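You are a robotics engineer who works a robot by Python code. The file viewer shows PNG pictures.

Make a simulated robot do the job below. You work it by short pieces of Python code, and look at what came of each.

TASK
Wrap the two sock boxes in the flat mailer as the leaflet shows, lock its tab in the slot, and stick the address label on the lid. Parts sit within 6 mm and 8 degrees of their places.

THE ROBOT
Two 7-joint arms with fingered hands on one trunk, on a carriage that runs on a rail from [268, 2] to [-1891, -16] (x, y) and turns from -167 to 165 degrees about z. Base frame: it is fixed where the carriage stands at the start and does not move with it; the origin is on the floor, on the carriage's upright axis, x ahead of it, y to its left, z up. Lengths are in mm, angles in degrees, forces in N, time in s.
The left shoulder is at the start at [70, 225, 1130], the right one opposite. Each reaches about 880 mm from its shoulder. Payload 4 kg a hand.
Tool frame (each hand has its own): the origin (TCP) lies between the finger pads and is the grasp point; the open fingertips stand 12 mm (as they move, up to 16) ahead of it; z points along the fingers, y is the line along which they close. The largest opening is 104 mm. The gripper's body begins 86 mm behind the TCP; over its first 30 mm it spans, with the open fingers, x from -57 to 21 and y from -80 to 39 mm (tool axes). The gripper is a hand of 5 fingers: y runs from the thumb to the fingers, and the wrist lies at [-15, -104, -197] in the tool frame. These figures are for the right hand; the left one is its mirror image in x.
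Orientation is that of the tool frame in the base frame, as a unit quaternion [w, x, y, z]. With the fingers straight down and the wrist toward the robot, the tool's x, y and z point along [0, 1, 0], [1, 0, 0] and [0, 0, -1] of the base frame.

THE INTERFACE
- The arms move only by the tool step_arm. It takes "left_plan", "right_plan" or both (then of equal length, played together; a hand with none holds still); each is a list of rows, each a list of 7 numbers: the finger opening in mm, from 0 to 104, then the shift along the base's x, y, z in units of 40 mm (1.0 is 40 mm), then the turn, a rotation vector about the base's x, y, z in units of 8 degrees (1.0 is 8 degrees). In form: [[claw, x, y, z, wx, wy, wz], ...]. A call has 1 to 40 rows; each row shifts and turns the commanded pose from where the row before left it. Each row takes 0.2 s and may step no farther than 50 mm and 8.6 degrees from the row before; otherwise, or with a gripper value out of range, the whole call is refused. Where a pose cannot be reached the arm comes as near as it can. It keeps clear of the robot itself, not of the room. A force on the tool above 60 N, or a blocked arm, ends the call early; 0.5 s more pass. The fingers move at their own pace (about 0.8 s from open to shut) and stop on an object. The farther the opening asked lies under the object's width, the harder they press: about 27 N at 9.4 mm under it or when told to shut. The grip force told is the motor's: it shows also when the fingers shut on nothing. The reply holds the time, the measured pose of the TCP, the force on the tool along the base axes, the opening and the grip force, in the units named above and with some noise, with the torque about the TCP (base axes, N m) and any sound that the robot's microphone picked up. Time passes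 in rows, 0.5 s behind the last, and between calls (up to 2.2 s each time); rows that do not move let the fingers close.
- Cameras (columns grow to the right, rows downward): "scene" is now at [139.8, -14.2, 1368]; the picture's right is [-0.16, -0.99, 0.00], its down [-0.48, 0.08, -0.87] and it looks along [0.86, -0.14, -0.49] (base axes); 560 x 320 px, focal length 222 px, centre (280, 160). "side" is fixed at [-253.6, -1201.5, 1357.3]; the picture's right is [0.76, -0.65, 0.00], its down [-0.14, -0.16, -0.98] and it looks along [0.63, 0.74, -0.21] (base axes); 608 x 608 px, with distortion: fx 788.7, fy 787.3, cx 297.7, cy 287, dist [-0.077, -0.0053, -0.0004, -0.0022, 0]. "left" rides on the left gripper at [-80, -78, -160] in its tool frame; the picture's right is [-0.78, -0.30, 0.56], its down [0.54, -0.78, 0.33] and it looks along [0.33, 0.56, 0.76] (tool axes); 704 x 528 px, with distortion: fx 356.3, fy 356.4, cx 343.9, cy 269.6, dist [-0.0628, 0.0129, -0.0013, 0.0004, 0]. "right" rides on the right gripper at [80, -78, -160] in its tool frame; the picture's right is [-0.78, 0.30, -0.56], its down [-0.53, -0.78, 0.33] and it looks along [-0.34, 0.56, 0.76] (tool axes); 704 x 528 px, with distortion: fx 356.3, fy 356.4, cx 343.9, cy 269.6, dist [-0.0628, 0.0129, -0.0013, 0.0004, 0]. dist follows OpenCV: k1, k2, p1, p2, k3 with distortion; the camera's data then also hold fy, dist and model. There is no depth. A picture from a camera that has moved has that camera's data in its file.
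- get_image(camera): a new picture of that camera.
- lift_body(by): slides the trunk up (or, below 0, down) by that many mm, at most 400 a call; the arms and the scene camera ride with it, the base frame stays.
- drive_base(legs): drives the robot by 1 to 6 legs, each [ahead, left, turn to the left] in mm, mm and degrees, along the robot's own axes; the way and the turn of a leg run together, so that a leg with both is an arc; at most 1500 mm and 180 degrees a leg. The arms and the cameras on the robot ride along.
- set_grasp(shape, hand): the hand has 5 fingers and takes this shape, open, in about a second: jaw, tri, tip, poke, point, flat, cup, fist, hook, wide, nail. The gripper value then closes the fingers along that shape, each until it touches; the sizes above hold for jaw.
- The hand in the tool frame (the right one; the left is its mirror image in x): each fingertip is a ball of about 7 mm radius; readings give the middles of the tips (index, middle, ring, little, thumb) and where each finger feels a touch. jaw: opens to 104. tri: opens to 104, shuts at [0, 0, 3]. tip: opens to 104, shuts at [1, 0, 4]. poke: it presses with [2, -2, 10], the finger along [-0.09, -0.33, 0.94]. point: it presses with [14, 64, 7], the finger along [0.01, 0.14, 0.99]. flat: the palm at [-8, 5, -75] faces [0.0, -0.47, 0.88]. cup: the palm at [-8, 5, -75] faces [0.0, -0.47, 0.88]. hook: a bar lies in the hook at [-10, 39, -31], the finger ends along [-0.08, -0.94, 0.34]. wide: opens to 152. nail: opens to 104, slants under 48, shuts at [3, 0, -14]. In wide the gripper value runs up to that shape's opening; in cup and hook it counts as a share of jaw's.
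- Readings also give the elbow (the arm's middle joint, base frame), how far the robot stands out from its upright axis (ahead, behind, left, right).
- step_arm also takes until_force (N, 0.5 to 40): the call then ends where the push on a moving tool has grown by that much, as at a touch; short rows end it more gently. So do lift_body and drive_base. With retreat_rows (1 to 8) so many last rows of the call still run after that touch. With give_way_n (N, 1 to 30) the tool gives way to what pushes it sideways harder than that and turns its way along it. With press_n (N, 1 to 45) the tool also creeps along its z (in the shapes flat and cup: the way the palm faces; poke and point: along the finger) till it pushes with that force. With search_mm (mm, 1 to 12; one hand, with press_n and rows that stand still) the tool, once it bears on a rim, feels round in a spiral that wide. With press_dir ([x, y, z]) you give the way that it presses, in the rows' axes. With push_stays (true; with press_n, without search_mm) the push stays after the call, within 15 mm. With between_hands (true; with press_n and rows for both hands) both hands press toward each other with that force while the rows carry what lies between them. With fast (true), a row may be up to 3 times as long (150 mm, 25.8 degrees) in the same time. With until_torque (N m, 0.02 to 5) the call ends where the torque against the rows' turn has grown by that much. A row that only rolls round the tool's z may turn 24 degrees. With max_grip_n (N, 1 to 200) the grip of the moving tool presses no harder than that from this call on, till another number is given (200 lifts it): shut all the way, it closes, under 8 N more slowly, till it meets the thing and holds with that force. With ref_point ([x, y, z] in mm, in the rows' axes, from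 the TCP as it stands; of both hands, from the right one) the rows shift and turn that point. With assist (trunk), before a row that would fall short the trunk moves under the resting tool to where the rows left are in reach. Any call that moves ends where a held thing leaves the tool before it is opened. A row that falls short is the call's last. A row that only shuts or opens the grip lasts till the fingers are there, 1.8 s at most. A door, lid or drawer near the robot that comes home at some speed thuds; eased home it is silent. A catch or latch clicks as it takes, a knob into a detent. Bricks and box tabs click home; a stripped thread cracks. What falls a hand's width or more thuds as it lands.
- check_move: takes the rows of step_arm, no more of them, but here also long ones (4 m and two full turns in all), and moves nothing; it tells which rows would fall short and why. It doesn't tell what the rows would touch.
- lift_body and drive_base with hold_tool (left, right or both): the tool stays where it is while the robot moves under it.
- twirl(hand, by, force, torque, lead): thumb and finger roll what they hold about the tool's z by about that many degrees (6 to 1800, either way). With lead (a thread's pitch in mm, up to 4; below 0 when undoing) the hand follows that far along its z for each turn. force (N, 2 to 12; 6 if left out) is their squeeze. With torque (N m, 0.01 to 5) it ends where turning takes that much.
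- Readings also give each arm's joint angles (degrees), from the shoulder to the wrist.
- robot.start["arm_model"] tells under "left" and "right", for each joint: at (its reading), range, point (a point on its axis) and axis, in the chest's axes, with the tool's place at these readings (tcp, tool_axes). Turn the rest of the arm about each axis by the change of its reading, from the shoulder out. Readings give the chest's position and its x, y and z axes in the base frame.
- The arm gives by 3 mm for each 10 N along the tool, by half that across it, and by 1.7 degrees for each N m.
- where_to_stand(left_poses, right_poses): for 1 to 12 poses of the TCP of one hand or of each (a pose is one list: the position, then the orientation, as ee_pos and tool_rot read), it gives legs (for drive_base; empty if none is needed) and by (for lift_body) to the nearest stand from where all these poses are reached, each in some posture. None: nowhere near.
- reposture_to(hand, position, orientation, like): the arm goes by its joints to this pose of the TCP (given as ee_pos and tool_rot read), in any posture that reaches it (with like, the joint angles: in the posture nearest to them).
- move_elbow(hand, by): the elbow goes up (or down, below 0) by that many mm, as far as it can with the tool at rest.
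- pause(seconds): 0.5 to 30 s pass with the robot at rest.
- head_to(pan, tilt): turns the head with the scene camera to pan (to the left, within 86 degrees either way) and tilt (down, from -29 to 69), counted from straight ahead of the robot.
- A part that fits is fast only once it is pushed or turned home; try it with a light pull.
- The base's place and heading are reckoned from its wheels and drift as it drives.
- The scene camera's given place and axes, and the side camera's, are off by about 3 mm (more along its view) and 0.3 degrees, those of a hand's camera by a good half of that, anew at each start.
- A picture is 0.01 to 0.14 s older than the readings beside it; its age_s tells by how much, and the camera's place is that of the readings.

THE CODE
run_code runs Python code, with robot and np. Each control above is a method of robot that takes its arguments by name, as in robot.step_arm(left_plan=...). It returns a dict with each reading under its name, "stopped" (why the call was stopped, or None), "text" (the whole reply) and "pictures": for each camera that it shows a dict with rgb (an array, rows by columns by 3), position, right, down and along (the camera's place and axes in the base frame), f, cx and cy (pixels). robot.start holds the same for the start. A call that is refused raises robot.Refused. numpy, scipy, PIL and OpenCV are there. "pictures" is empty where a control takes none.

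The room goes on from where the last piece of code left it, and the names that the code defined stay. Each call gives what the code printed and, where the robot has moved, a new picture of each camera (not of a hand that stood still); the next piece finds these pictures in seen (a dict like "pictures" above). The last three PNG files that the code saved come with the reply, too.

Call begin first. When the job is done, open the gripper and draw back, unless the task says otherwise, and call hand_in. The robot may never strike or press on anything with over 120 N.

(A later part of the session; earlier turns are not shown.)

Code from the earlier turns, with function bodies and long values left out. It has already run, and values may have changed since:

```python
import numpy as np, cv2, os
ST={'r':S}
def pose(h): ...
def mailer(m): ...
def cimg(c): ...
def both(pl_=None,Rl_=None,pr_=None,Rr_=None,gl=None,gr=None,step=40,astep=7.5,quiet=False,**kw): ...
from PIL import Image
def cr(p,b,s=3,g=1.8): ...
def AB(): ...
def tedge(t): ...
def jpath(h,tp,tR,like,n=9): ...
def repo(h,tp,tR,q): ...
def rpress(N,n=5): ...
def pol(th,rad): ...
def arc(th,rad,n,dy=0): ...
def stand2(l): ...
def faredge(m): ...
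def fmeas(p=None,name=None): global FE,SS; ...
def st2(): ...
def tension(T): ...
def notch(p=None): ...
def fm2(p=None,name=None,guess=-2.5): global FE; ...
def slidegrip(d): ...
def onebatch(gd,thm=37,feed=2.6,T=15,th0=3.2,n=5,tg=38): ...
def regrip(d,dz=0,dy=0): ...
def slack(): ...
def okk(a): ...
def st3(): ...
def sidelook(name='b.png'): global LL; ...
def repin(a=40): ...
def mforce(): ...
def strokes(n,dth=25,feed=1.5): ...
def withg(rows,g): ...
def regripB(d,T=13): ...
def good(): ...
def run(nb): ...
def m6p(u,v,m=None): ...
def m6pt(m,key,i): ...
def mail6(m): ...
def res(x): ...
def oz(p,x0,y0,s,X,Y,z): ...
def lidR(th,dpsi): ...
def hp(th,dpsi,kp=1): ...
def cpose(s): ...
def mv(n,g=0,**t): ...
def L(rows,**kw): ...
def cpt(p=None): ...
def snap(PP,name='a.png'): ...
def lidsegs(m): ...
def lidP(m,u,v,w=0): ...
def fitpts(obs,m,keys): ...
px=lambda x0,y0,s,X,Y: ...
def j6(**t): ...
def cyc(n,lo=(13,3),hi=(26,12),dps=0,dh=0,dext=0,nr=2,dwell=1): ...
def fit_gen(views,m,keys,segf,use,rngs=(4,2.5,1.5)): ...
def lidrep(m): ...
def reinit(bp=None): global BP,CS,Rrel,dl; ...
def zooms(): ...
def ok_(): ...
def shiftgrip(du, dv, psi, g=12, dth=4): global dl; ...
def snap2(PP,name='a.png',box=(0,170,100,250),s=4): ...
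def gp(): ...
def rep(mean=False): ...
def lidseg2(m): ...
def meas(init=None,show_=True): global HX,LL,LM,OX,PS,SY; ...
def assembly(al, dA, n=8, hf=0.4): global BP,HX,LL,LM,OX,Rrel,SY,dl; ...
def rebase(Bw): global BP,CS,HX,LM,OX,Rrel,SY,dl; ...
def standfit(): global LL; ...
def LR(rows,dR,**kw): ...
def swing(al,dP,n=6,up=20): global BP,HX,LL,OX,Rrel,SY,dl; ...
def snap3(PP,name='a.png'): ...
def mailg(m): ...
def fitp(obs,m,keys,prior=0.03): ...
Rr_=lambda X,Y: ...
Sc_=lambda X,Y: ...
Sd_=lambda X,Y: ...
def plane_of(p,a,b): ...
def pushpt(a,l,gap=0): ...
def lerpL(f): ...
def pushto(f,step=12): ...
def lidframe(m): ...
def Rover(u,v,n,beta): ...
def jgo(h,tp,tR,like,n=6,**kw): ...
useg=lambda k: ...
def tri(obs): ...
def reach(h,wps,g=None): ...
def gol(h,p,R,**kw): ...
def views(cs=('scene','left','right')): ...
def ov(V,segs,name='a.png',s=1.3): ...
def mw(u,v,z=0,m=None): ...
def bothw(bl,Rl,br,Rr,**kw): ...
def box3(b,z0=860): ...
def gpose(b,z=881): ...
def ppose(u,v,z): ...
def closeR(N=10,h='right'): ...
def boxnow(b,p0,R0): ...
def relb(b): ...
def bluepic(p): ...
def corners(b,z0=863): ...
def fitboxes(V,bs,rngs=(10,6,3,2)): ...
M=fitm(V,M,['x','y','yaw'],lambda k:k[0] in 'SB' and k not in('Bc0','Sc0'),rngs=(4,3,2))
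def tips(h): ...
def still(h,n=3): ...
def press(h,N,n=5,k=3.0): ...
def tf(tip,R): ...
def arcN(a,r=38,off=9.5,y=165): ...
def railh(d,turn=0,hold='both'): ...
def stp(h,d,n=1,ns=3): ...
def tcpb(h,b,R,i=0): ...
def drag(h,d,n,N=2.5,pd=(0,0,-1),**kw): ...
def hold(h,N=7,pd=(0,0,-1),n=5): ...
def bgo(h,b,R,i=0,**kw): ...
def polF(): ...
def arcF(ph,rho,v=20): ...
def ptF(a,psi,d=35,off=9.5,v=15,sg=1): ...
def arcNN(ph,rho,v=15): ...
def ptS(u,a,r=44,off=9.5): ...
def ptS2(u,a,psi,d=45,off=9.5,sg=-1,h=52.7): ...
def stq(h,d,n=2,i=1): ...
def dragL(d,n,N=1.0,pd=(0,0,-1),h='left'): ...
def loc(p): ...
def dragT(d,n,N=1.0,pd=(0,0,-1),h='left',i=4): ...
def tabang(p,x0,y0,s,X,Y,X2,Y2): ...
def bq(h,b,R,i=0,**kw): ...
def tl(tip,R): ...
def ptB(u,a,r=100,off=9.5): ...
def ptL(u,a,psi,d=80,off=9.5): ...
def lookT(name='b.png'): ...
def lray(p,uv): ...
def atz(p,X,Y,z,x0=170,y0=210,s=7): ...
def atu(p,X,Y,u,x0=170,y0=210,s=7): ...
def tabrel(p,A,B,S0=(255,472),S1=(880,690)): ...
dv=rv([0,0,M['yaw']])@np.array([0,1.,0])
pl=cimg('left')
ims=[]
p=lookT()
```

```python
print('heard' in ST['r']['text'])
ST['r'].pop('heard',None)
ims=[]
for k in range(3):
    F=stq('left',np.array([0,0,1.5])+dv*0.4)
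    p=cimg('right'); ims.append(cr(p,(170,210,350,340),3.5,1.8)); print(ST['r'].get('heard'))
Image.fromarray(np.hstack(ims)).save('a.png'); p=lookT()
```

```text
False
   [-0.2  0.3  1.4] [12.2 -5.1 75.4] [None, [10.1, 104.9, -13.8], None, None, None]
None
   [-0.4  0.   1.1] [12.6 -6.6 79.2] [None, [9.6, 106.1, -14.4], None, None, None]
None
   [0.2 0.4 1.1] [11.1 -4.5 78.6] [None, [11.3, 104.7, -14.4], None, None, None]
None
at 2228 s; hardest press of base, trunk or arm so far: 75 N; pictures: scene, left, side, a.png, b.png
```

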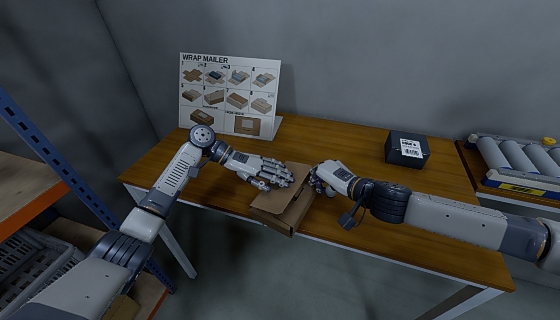

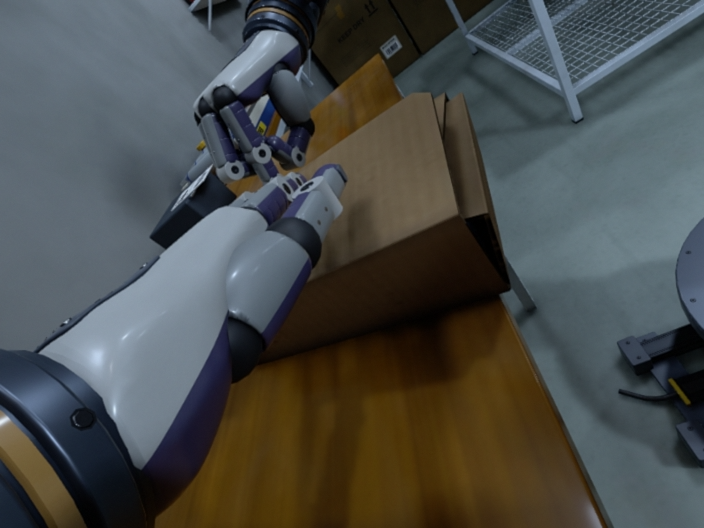

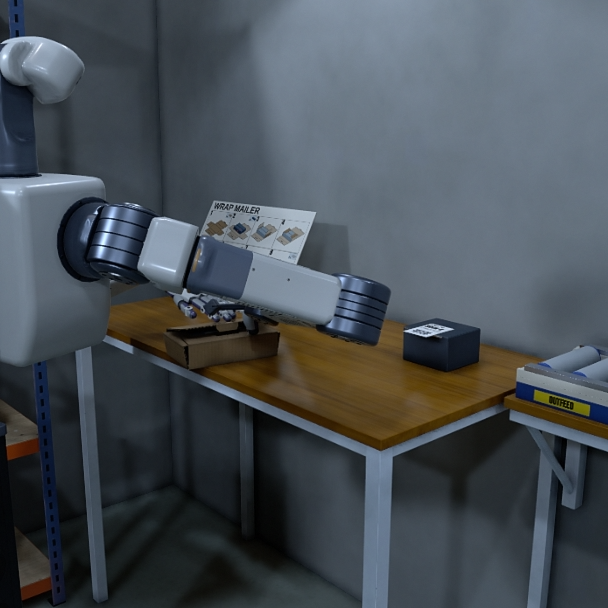

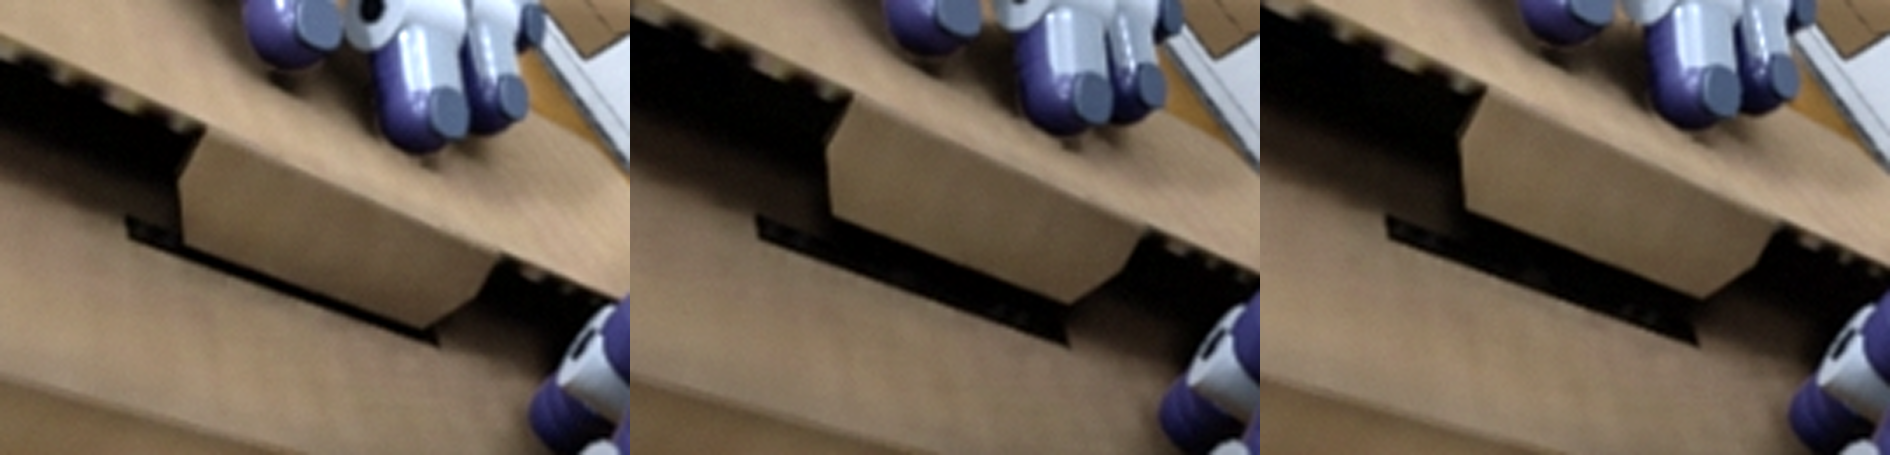

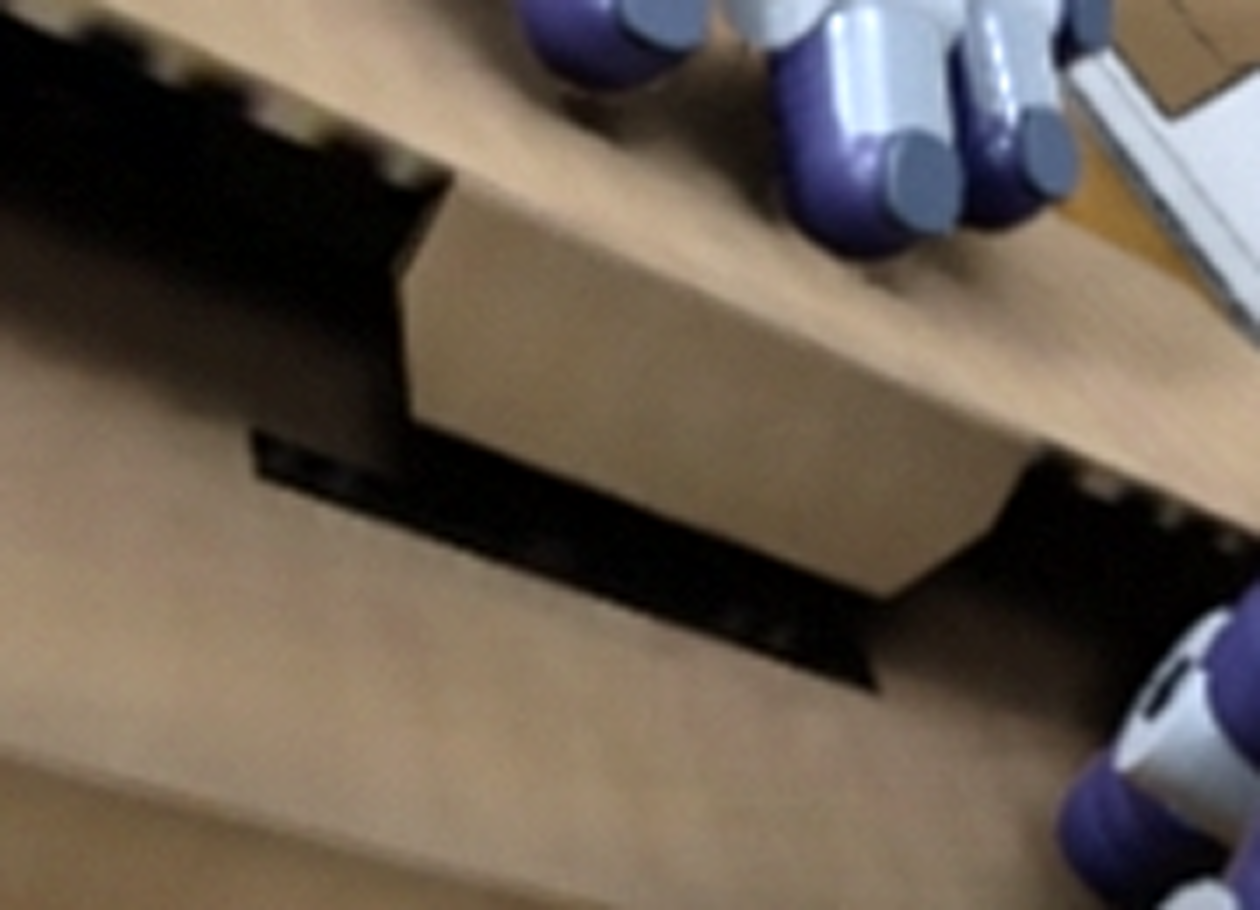

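```python
tabrel(p,(412,415),(882,600))
F=stq('left',dv*2.0)
p=lookT()
```

```text
tab tip height over flap 8.5, outer face from slot outer edge -0.5 (want +1)
   [-0.1  0.1  1.5] [11.5 -3.1 78.6] [None, [9.9, 106.3, -13.4], None, None, None]
at 2229 s; hardest press of base, trunk or arm so far: 75 N; pictures: scene, side, b.png
```

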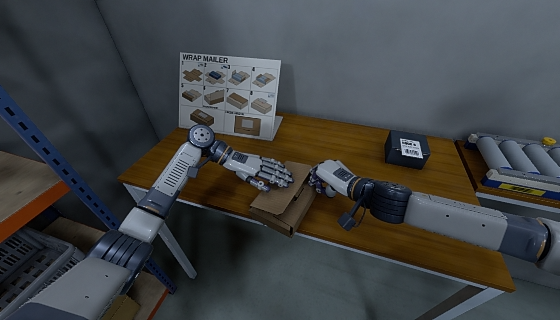

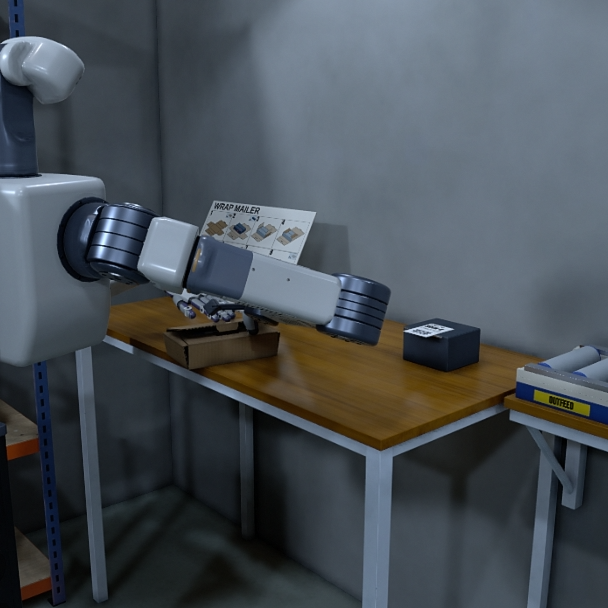

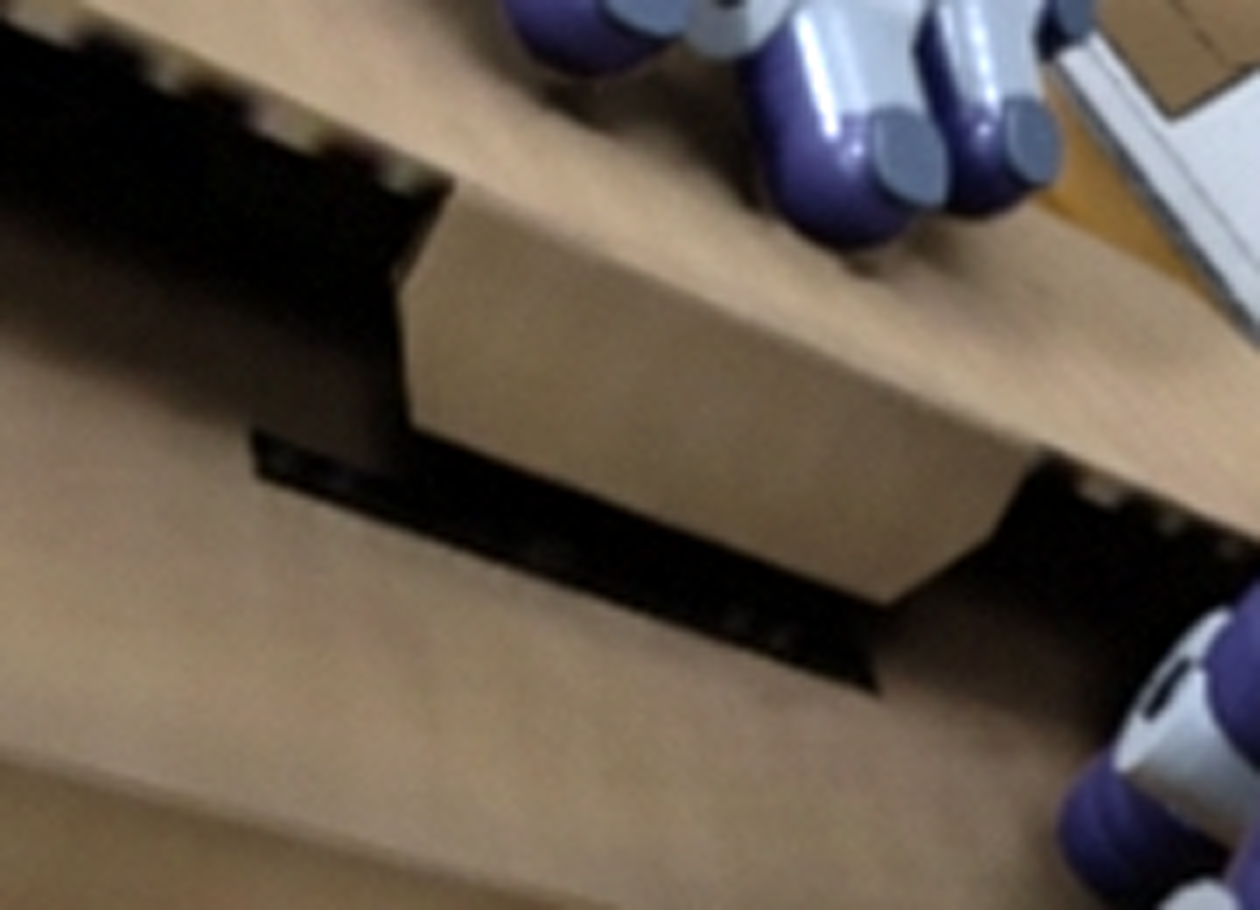

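```python
hold('right',7)
F=stq('right',-dv*2.0,i=0)
p=lookT()
```

```text
hold right None [-0.9, -0.9, 7.4] [717.4  95.1 919.1]
   [-0.6  0.5  6.8] [ 42.2 -49.5  58.7] [[2.5, 0.8, 8.4], None, None, None, None]
at 2233 s; hardest press of base, trunk or arm so far: 75 N; pictures: scene, side, b.png
```

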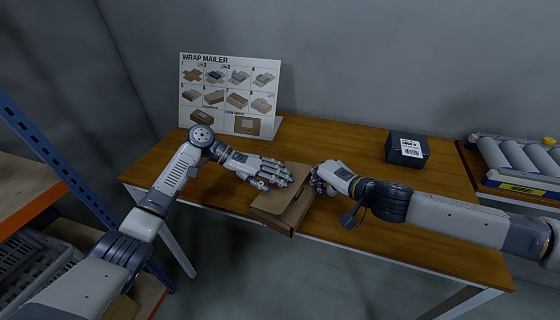

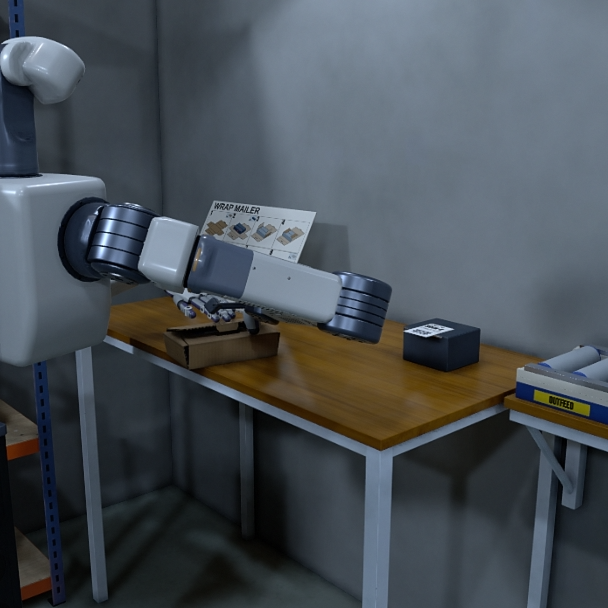

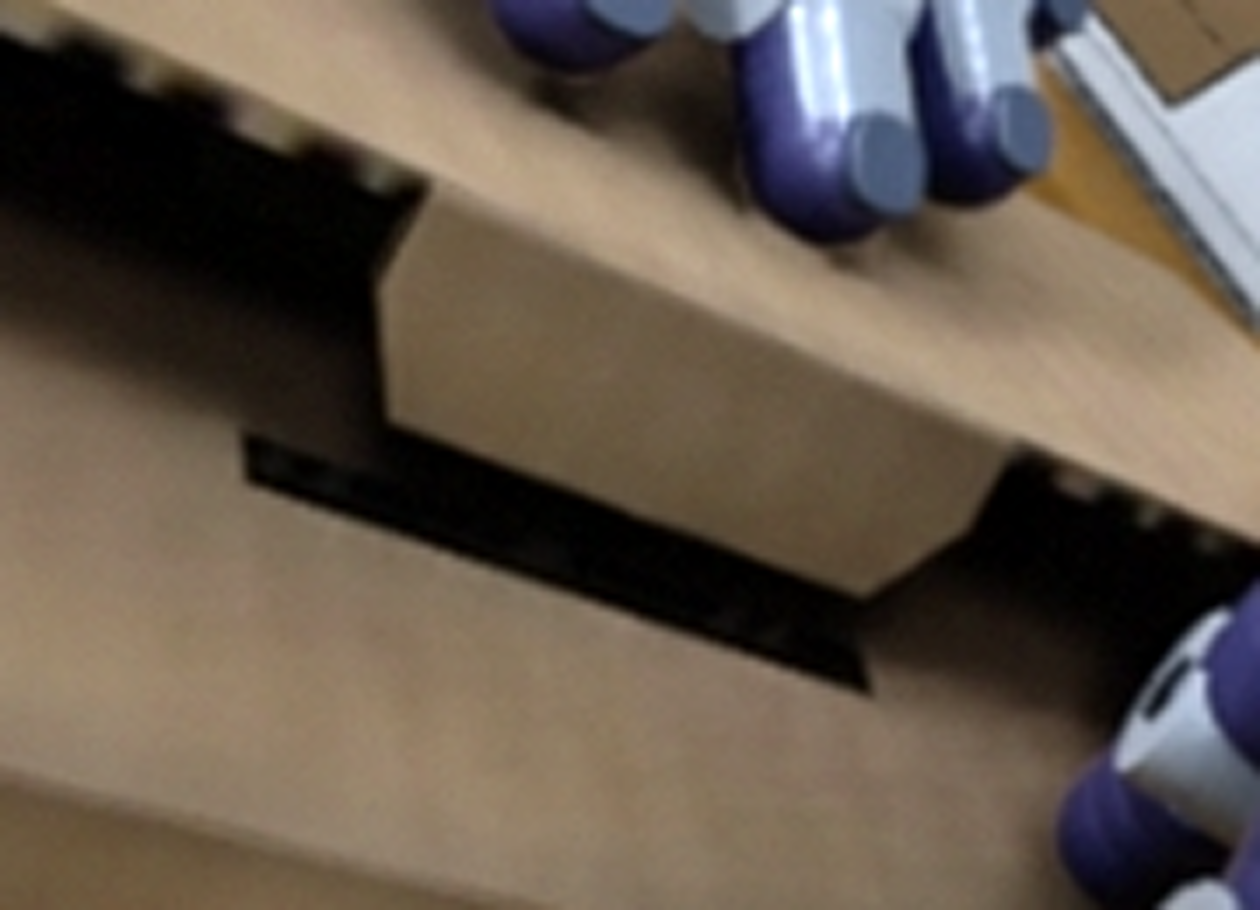

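```python
tabrel(p,(388,422),(862,600),(246,482),(873,695))
ims=[]
for k in range(3):
    F=stq('left',np.array([0,0,-2.5])+dv*0.3)
    p=cimg('right'); ims.append(cr(p,(170,210,350,340),3.5,1.8)); print(ST['r'].get('heard'))
Image.fromarray(np.hstack(ims)).save('a.png'); p=lookT()
```

```text
tab tip height over flap 7.5, outer face from slot outer edge 1.2 (want +1)
   [-0.3 -0.6  1.8] [12.1 -2.4 75.9] [None, [9.8, 105.7, -13.7], None, None, None]
None
   [-0.1 -0.3  1.8] [13.8 -0.4 72.9] [None, [10.7, 105.1, -13.5], None, None, None]
None
   [ 0.1 -0.8  1.7] [11.5 -2.4 71.8] [None, [10.5, 105.3, -14.4], None, None, None]
None
at 2238 s; hardest press of base, trunk or arm so far: 75 N; pictures: scene, left, side, a.png, b.png
```

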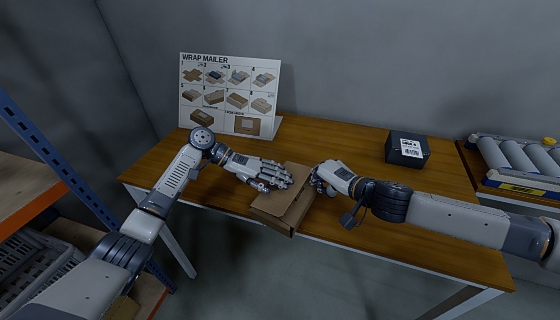

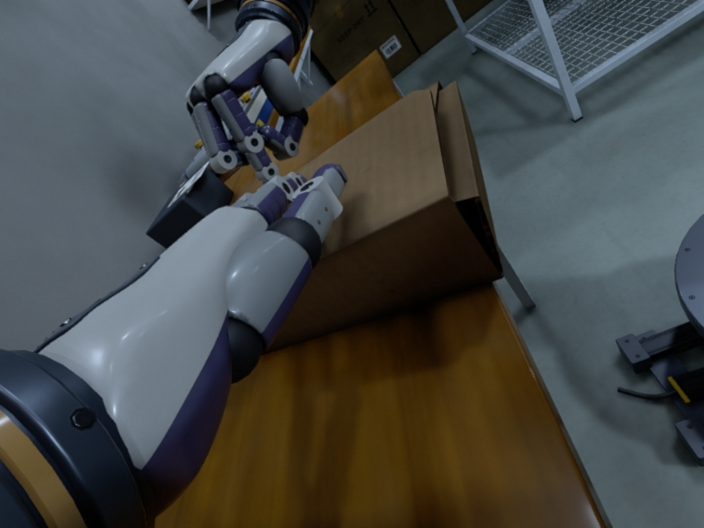

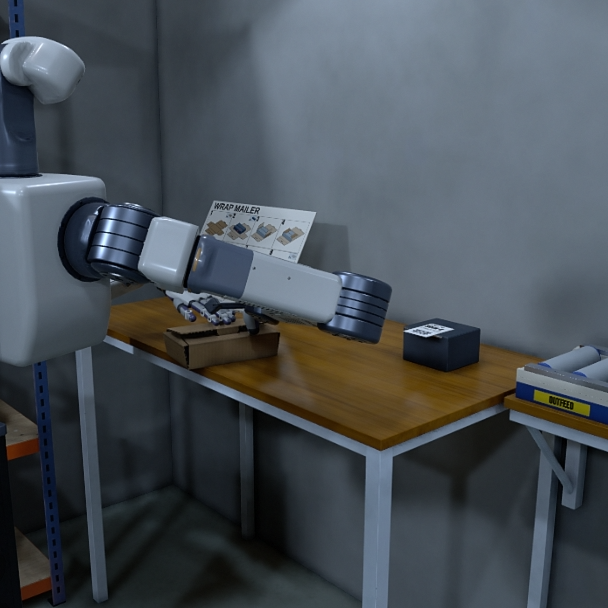

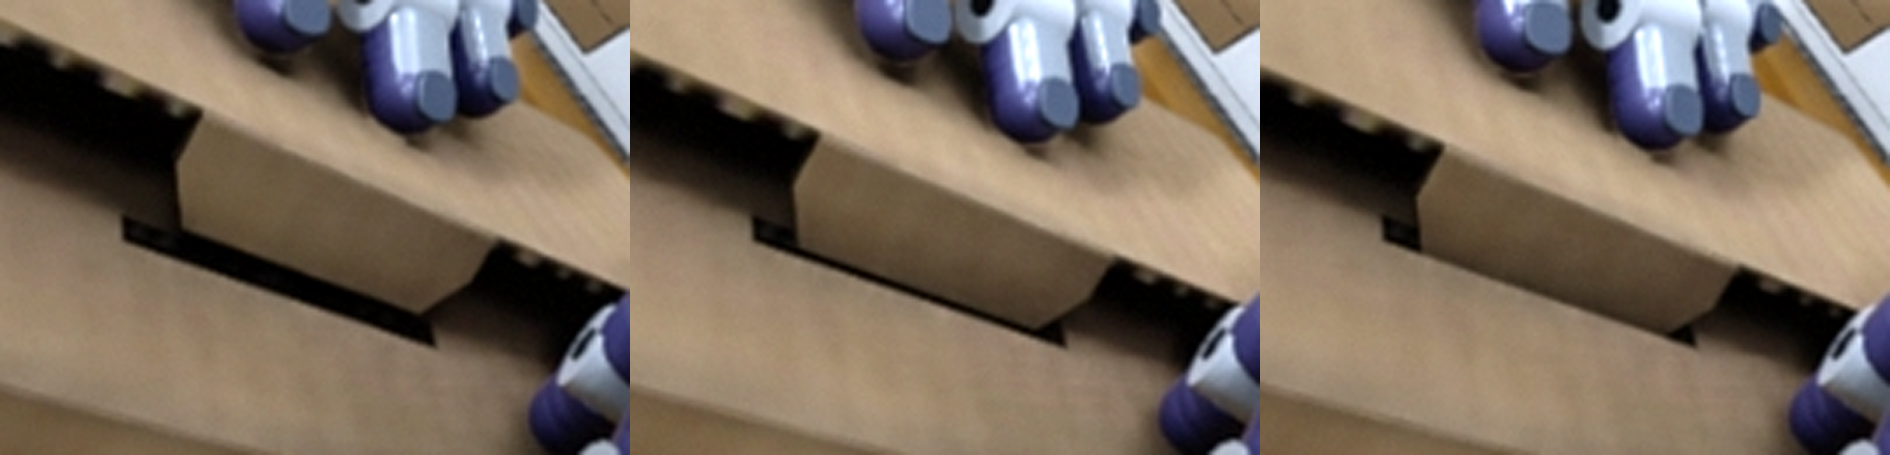

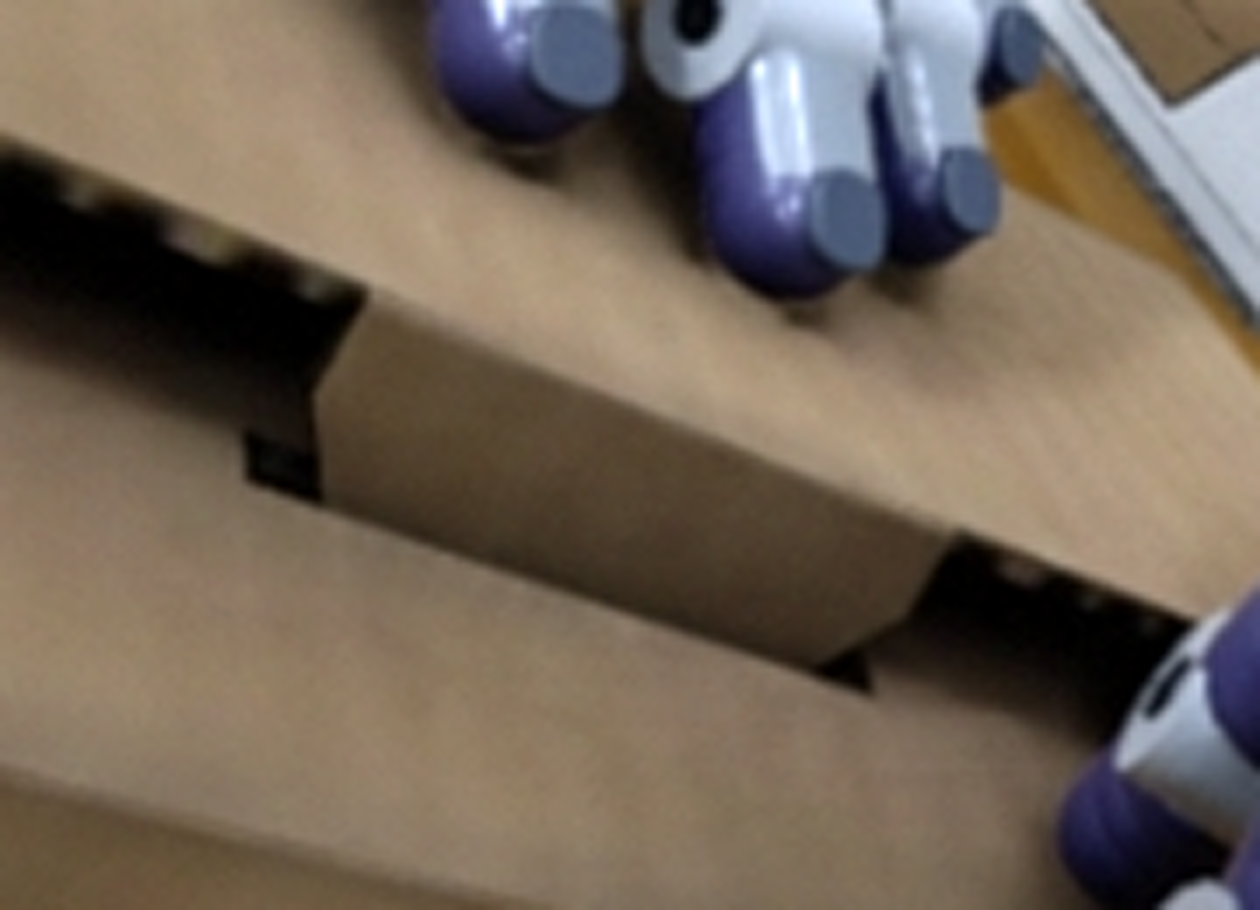

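```python
ims=[]
for k in range(3):
    F=stq('left',np.array([0,0,-2.5]))
    p=cimg('right'); ims.append(cr(p,(170,210,350,340),3.5,1.8)); print(ST['r'].get('heard'))
    if F[2]>6: break
Image.fromarray(np.hstack(ims)).save('a.png'); p=lookT()
```

```text
[ 0.2 -0.8  2.3] [11.2 -0.8 68.8] [None, [10.3, 104.2, -14.0], None, None, None]
None
  !! heard: click
   [ 0.4 -1.   2.1] [11.7 -0.3 66.9] [None, [10.5, 104.3, -14.1], None, None, None]
click
   [-0.7 -1.1  2.7] [12.9 -0.9 65.4] [None, [10.2, 105.0, -14.5], None, None, None]
click
at 2243 s; hardest press of base, trunk or arm so far: 75 N; pictures: scene, left, side, a.png, b.png
```

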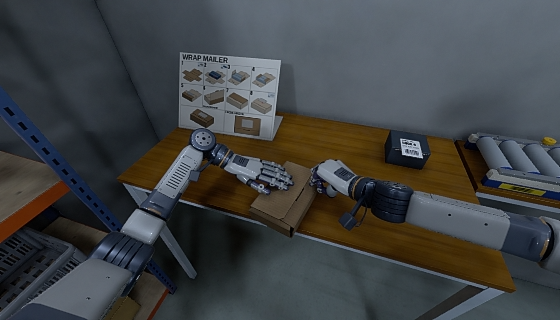

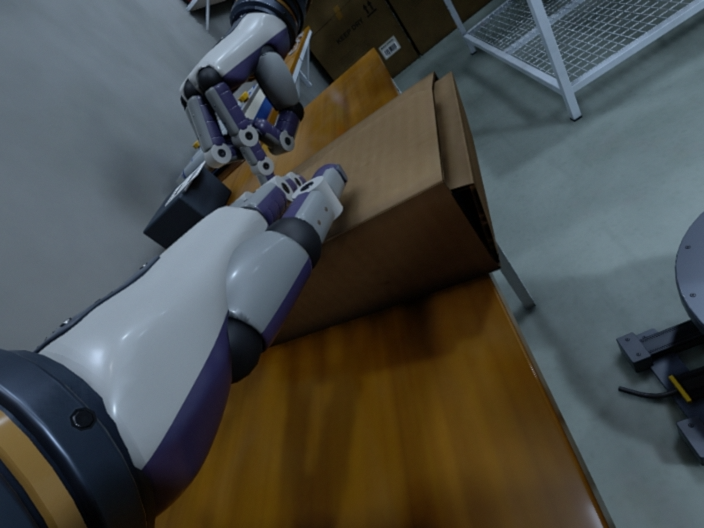

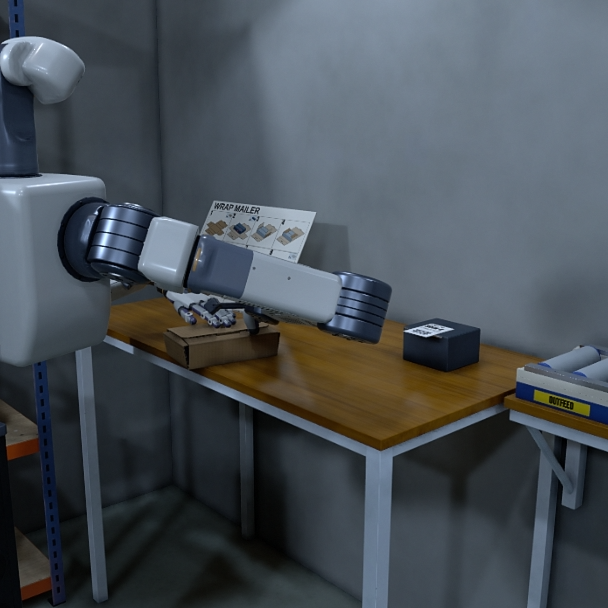

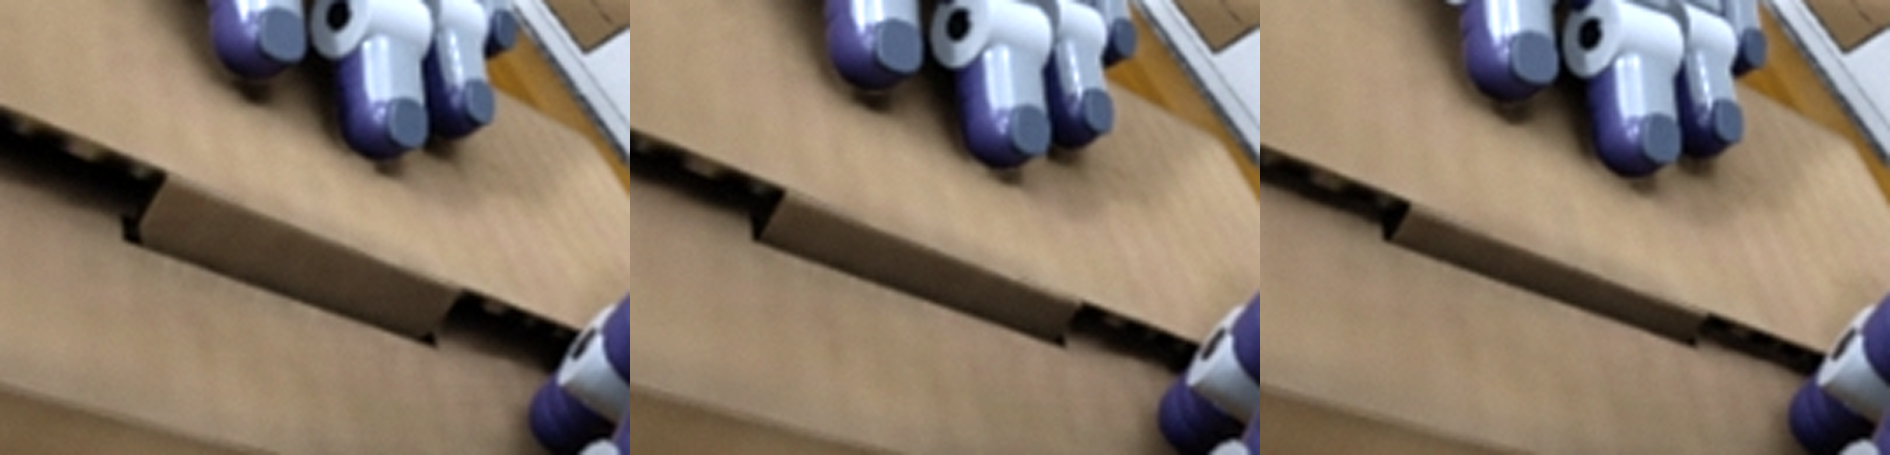

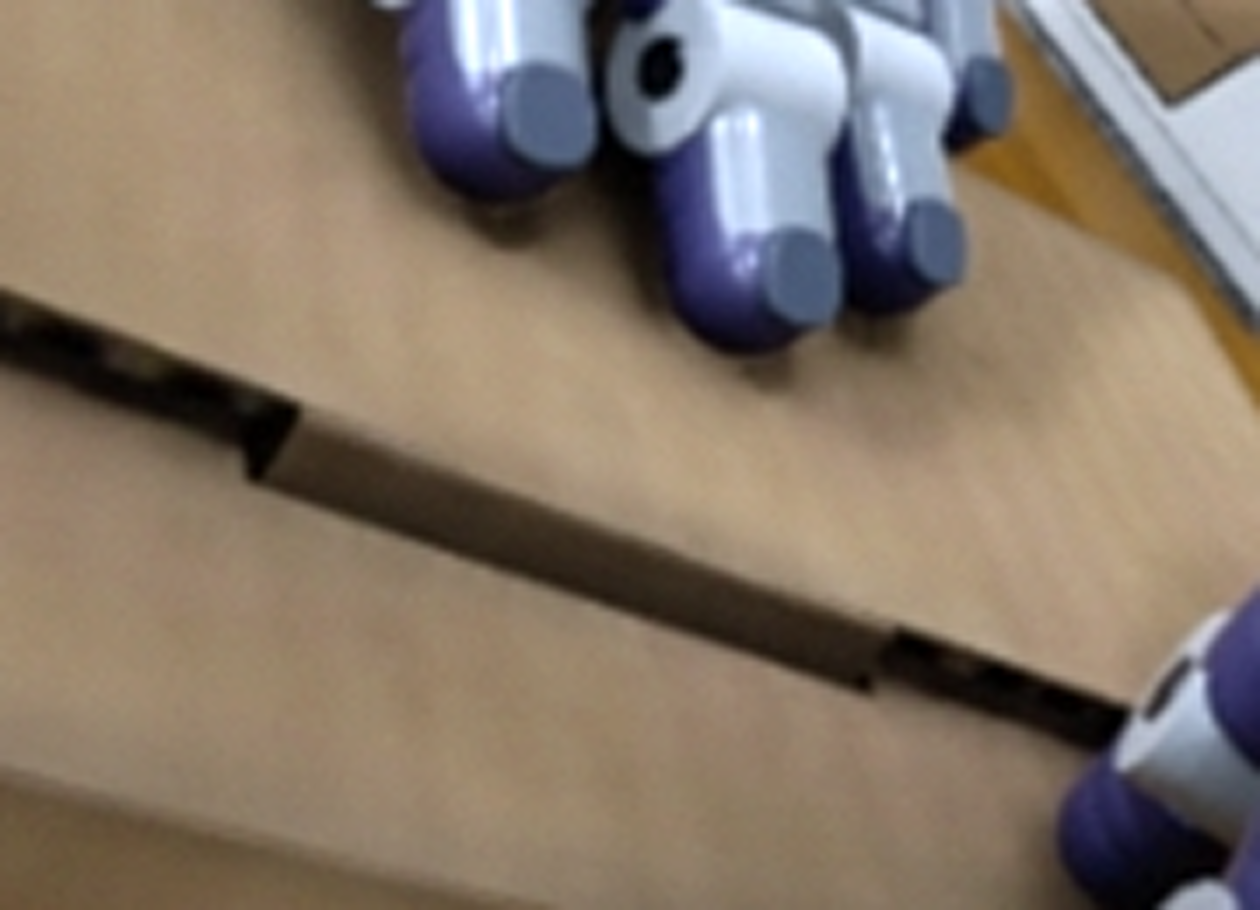

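```python
ST['r'].pop('heard',None)
ims=[]
for k in range(4):
    F=stq('left',np.array([0,0,-2.0]))
    if F[2]>6: break
p=cimg('right'); ims.append(cr(p,(170,210,350,340),3.5,1.8))
for k in range(4):
    F=stq('left',np.array([0,0,4.0]))
    if k in(1,3): p=cimg('right'); ims.append(cr(p,(170,210,350,340),3.5,1.8))
print(ST['r'].get('heard'))
Image.fromarray(np.hstack(ims)).save('a.png')
```

```text
[-0.3 -0.9  3.9] [12.5 -2.2 65.9] [[-12.2, 93.9, -18.7], [10.5, 104.9, -15.0], None, None, None]
   [ 0.1 -1.3  6.8] [12.1 -1.6 62.9] [[-11.7, 94.5, -18.3], [10.8, 104.8, -13.6], [33.4, 95.4, -16.8], None, None]
   [-0.1 -0.4  2.9] [12.1 -0.5 62.3] [None, [11.4, 102.9, -12.6], None, None, None]
   [0.2 0.1 1.1] [13.1 -3.3 66. ] [None, [10.6, 102.6, -12.1], None, None, None]
   [-0.1 -0.4  0.1] [13.2 -1.6 71.5] [None, [10.6, 102.6, -12.1], None, None, None]
   [ 0.1 -0.2  0.2] [12.4 -1.2 76.1] [None, [10.6, 102.6, -12.1], None, None, None]
None
at 2255 s; hardest press of base, trunk or arm so far: 75 N; pictures: scene, left, side, a.png
```

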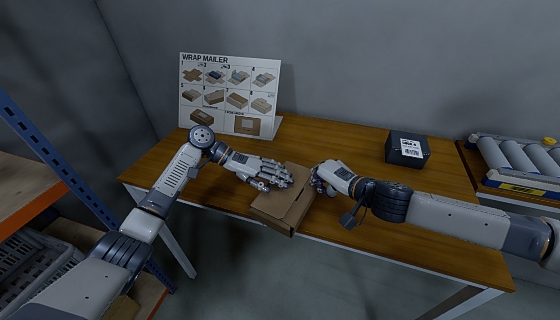

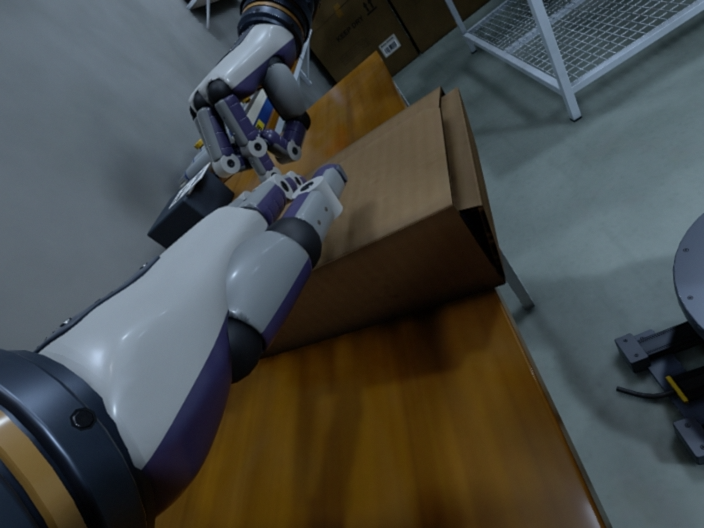

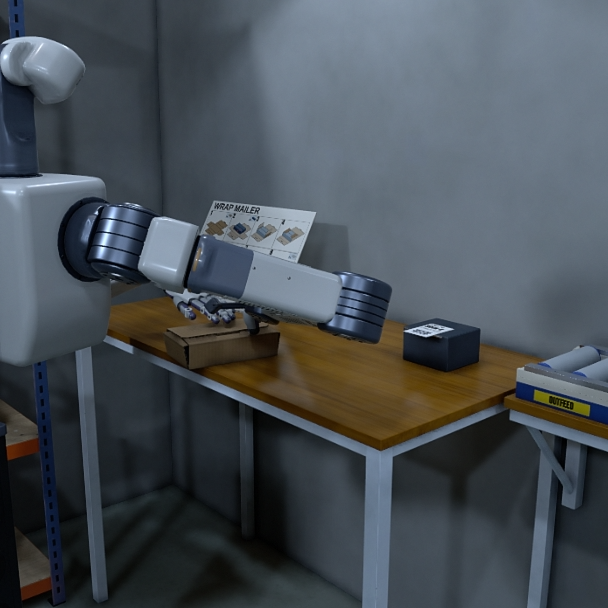

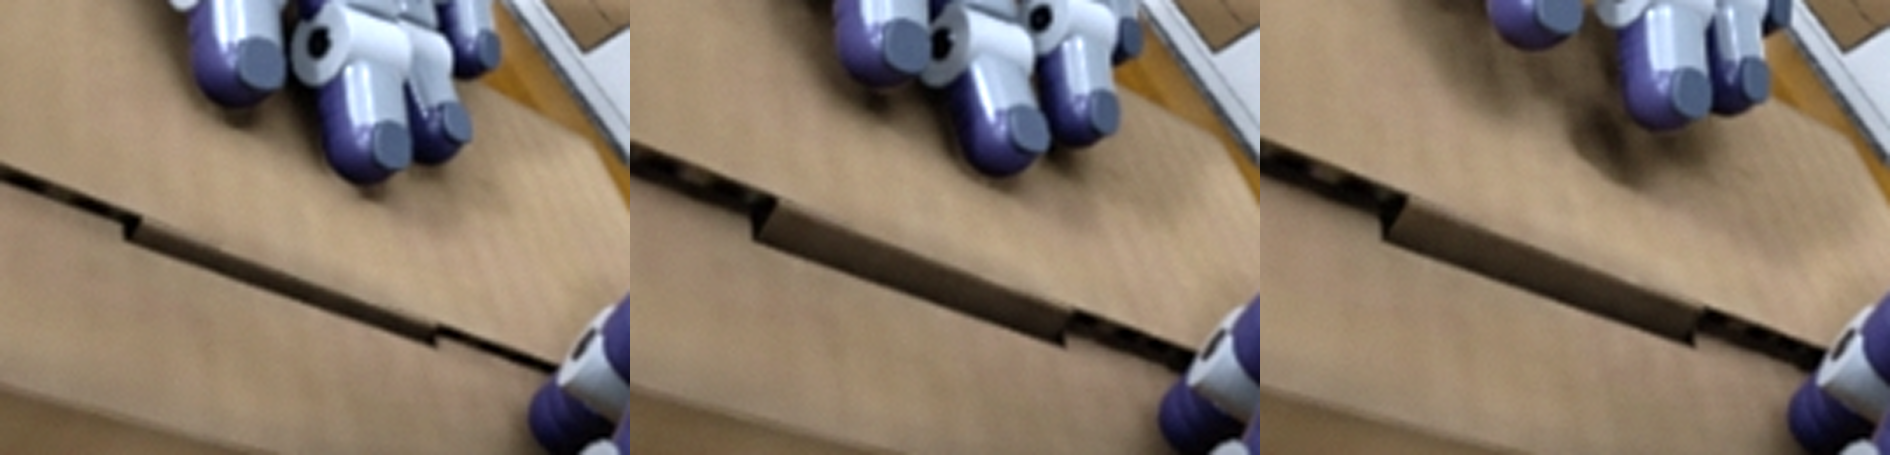

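```python
ims=[]
F=stq('left',np.array([0,0,10.0]))
for k in range(4):
    F=stq('right',np.array([0,0,3.0]),i=0)
    if k in(1,3): p=cimg('right'); ims.append(cr(p,(170,210,350,340),3.5,1.8))
F=stq('right',np.array([0,0,15.0]),i=0)
p=cimg('right'); ims.append(cr(p,(170,210,350,340),3.5,1.8))
print(ST['r'].get('heard'))
Image.fromarray(np.hstack(ims)).save('a.png')
```

```text
[-0.1  0.   0.1] [12.3 -3.2 84.4] [None, [10.6, 102.6, -12.1], None, None, None]
   [-0.   0.7  3.3] [ 43.7 -50.   60.3] [[2.1, 0.0, 7.7], None, None, None, None]
   [0.5 0.9 2.1] [ 43.  -49.7  60.4] [[1.9, -0.1, 8.3], None, None, None, None]
   [-0.2 -0.1 -0.2] [ 44.  -52.4  63.5] [[1.9, -0.1, 8.3], None, None, None, None]
   [ 0.2 -0.3  0.1] [ 42.8 -52.3  67.6] [[1.9, -0.1, 8.3], None, None, None, None]
   [-0.1  0.1  0. ] [ 42.1 -50.8  81.4] [[1.9, -0.1, 8.3], None, None, None, None]
None
at 2264 s; hardest press of base, trunk or arm so far: 75 N; pictures: scene, right, left, side, a.png
```

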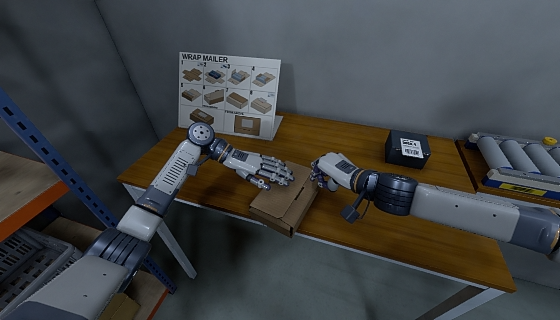

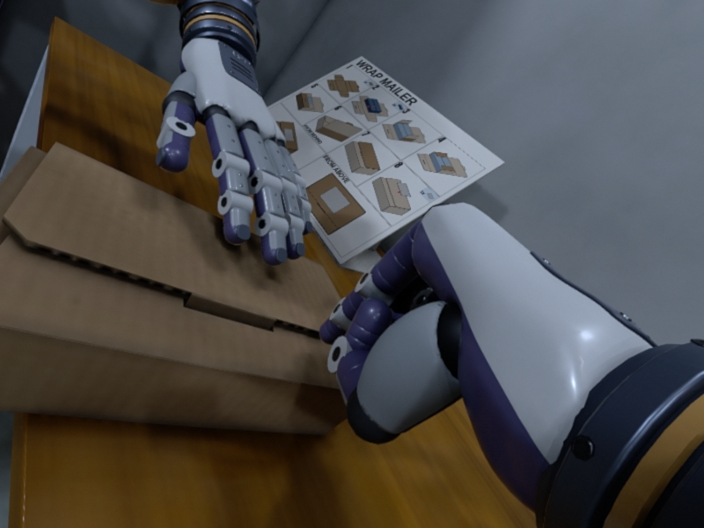

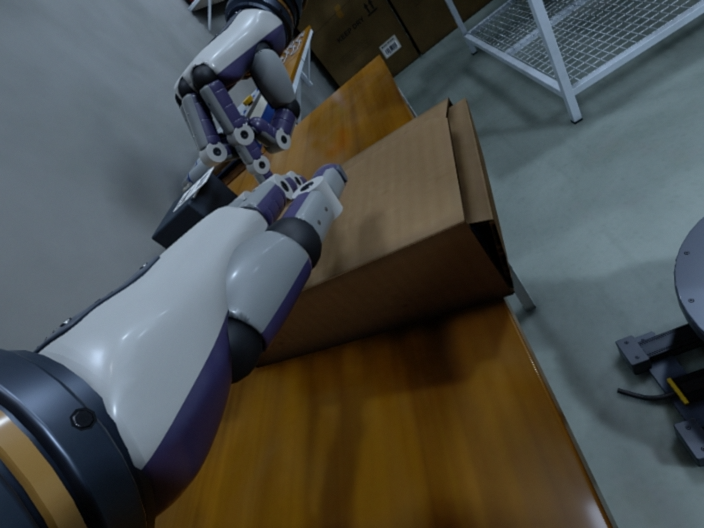

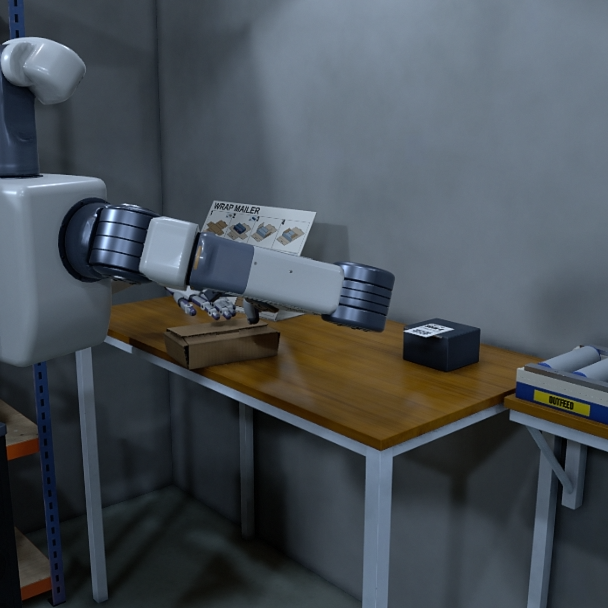

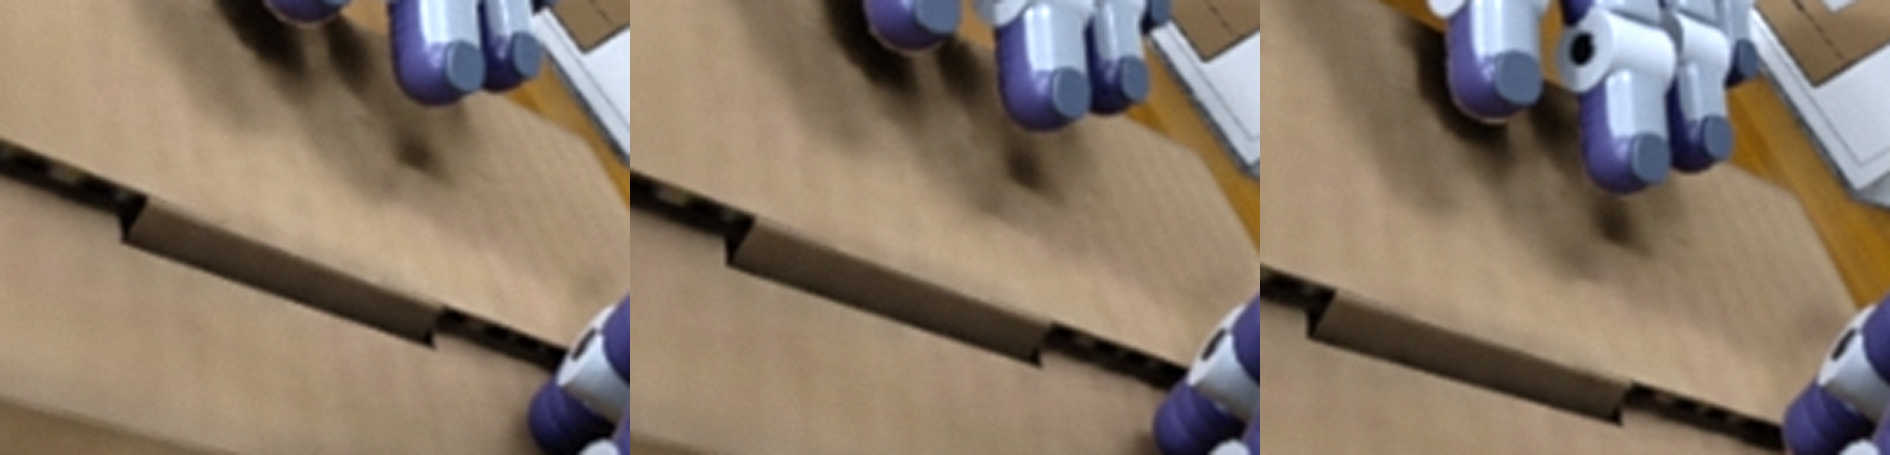

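```python
pl,Rl=pose('left');pr,Rr=pose('right')
both(pl+np.array([0,0,60])+dv*50,None,pr+np.array([0,0,60])-dv*40,None,step=20)
V=views()
M2={**M,'aB':90,'aB2':88,'aS':89,'aS2':90}
vis=lambda k: k in('Bdf','Bdn','Bef','Ben','Bwn','Swn','Swf','Sc0','Bc0','Sc1','Bc1','Nc1','Nwl','Nwr','Nc0','Fc1')
ov(V,{k:v for k,v in mailer(M2).items() if vis(k)})
```

```text
t=2265.2 stopped=None
  left p=[688.9, 288.1, 951.5] q=[0.17, 0.984, 0.047, 0.007] F=[-1.0, -0.2, 0.3] T=[0.0, -0.03, -0.04] gap=95.9 gf=0.1
  right p=[710.4, 50.3, 1003.3] q=[0.081, 0.266, 0.921, 0.271] F=[0.5, -0.7, -0.2] T=[0.0, 0.02, -0.03] gap=0.1 gf=0.0
Traceback (most recent call last):
  File "code300", line 6, in <module>
    ov(V,{k:v for k,v in mailer(M2).items() if vis(k)})
    ~~^^^^^^^^^^^^^^^^^^^^^^^^^^^^^^^^^^^^^^^^^^^^^^^^^
  File "code199", line 6, in ov
    ims=[overlay(p,segs,s=2) if h!='scene' else overlay(p,segs,s=4,box=(104,56,456,320)) for h,p in V]
                                                ~~~~~~~^^^^^^^^^^^^^^^^^^^^^^^^^^^^^^^^^
  File "code13", line 40, in overlay
    for A,B in segs:
        ^^^
ValueError: too many values to unpack (expected 2)
at 2265 s; hardest press of base, trunk or arm so far: 75 N; pictures: scene, right, left, side
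```

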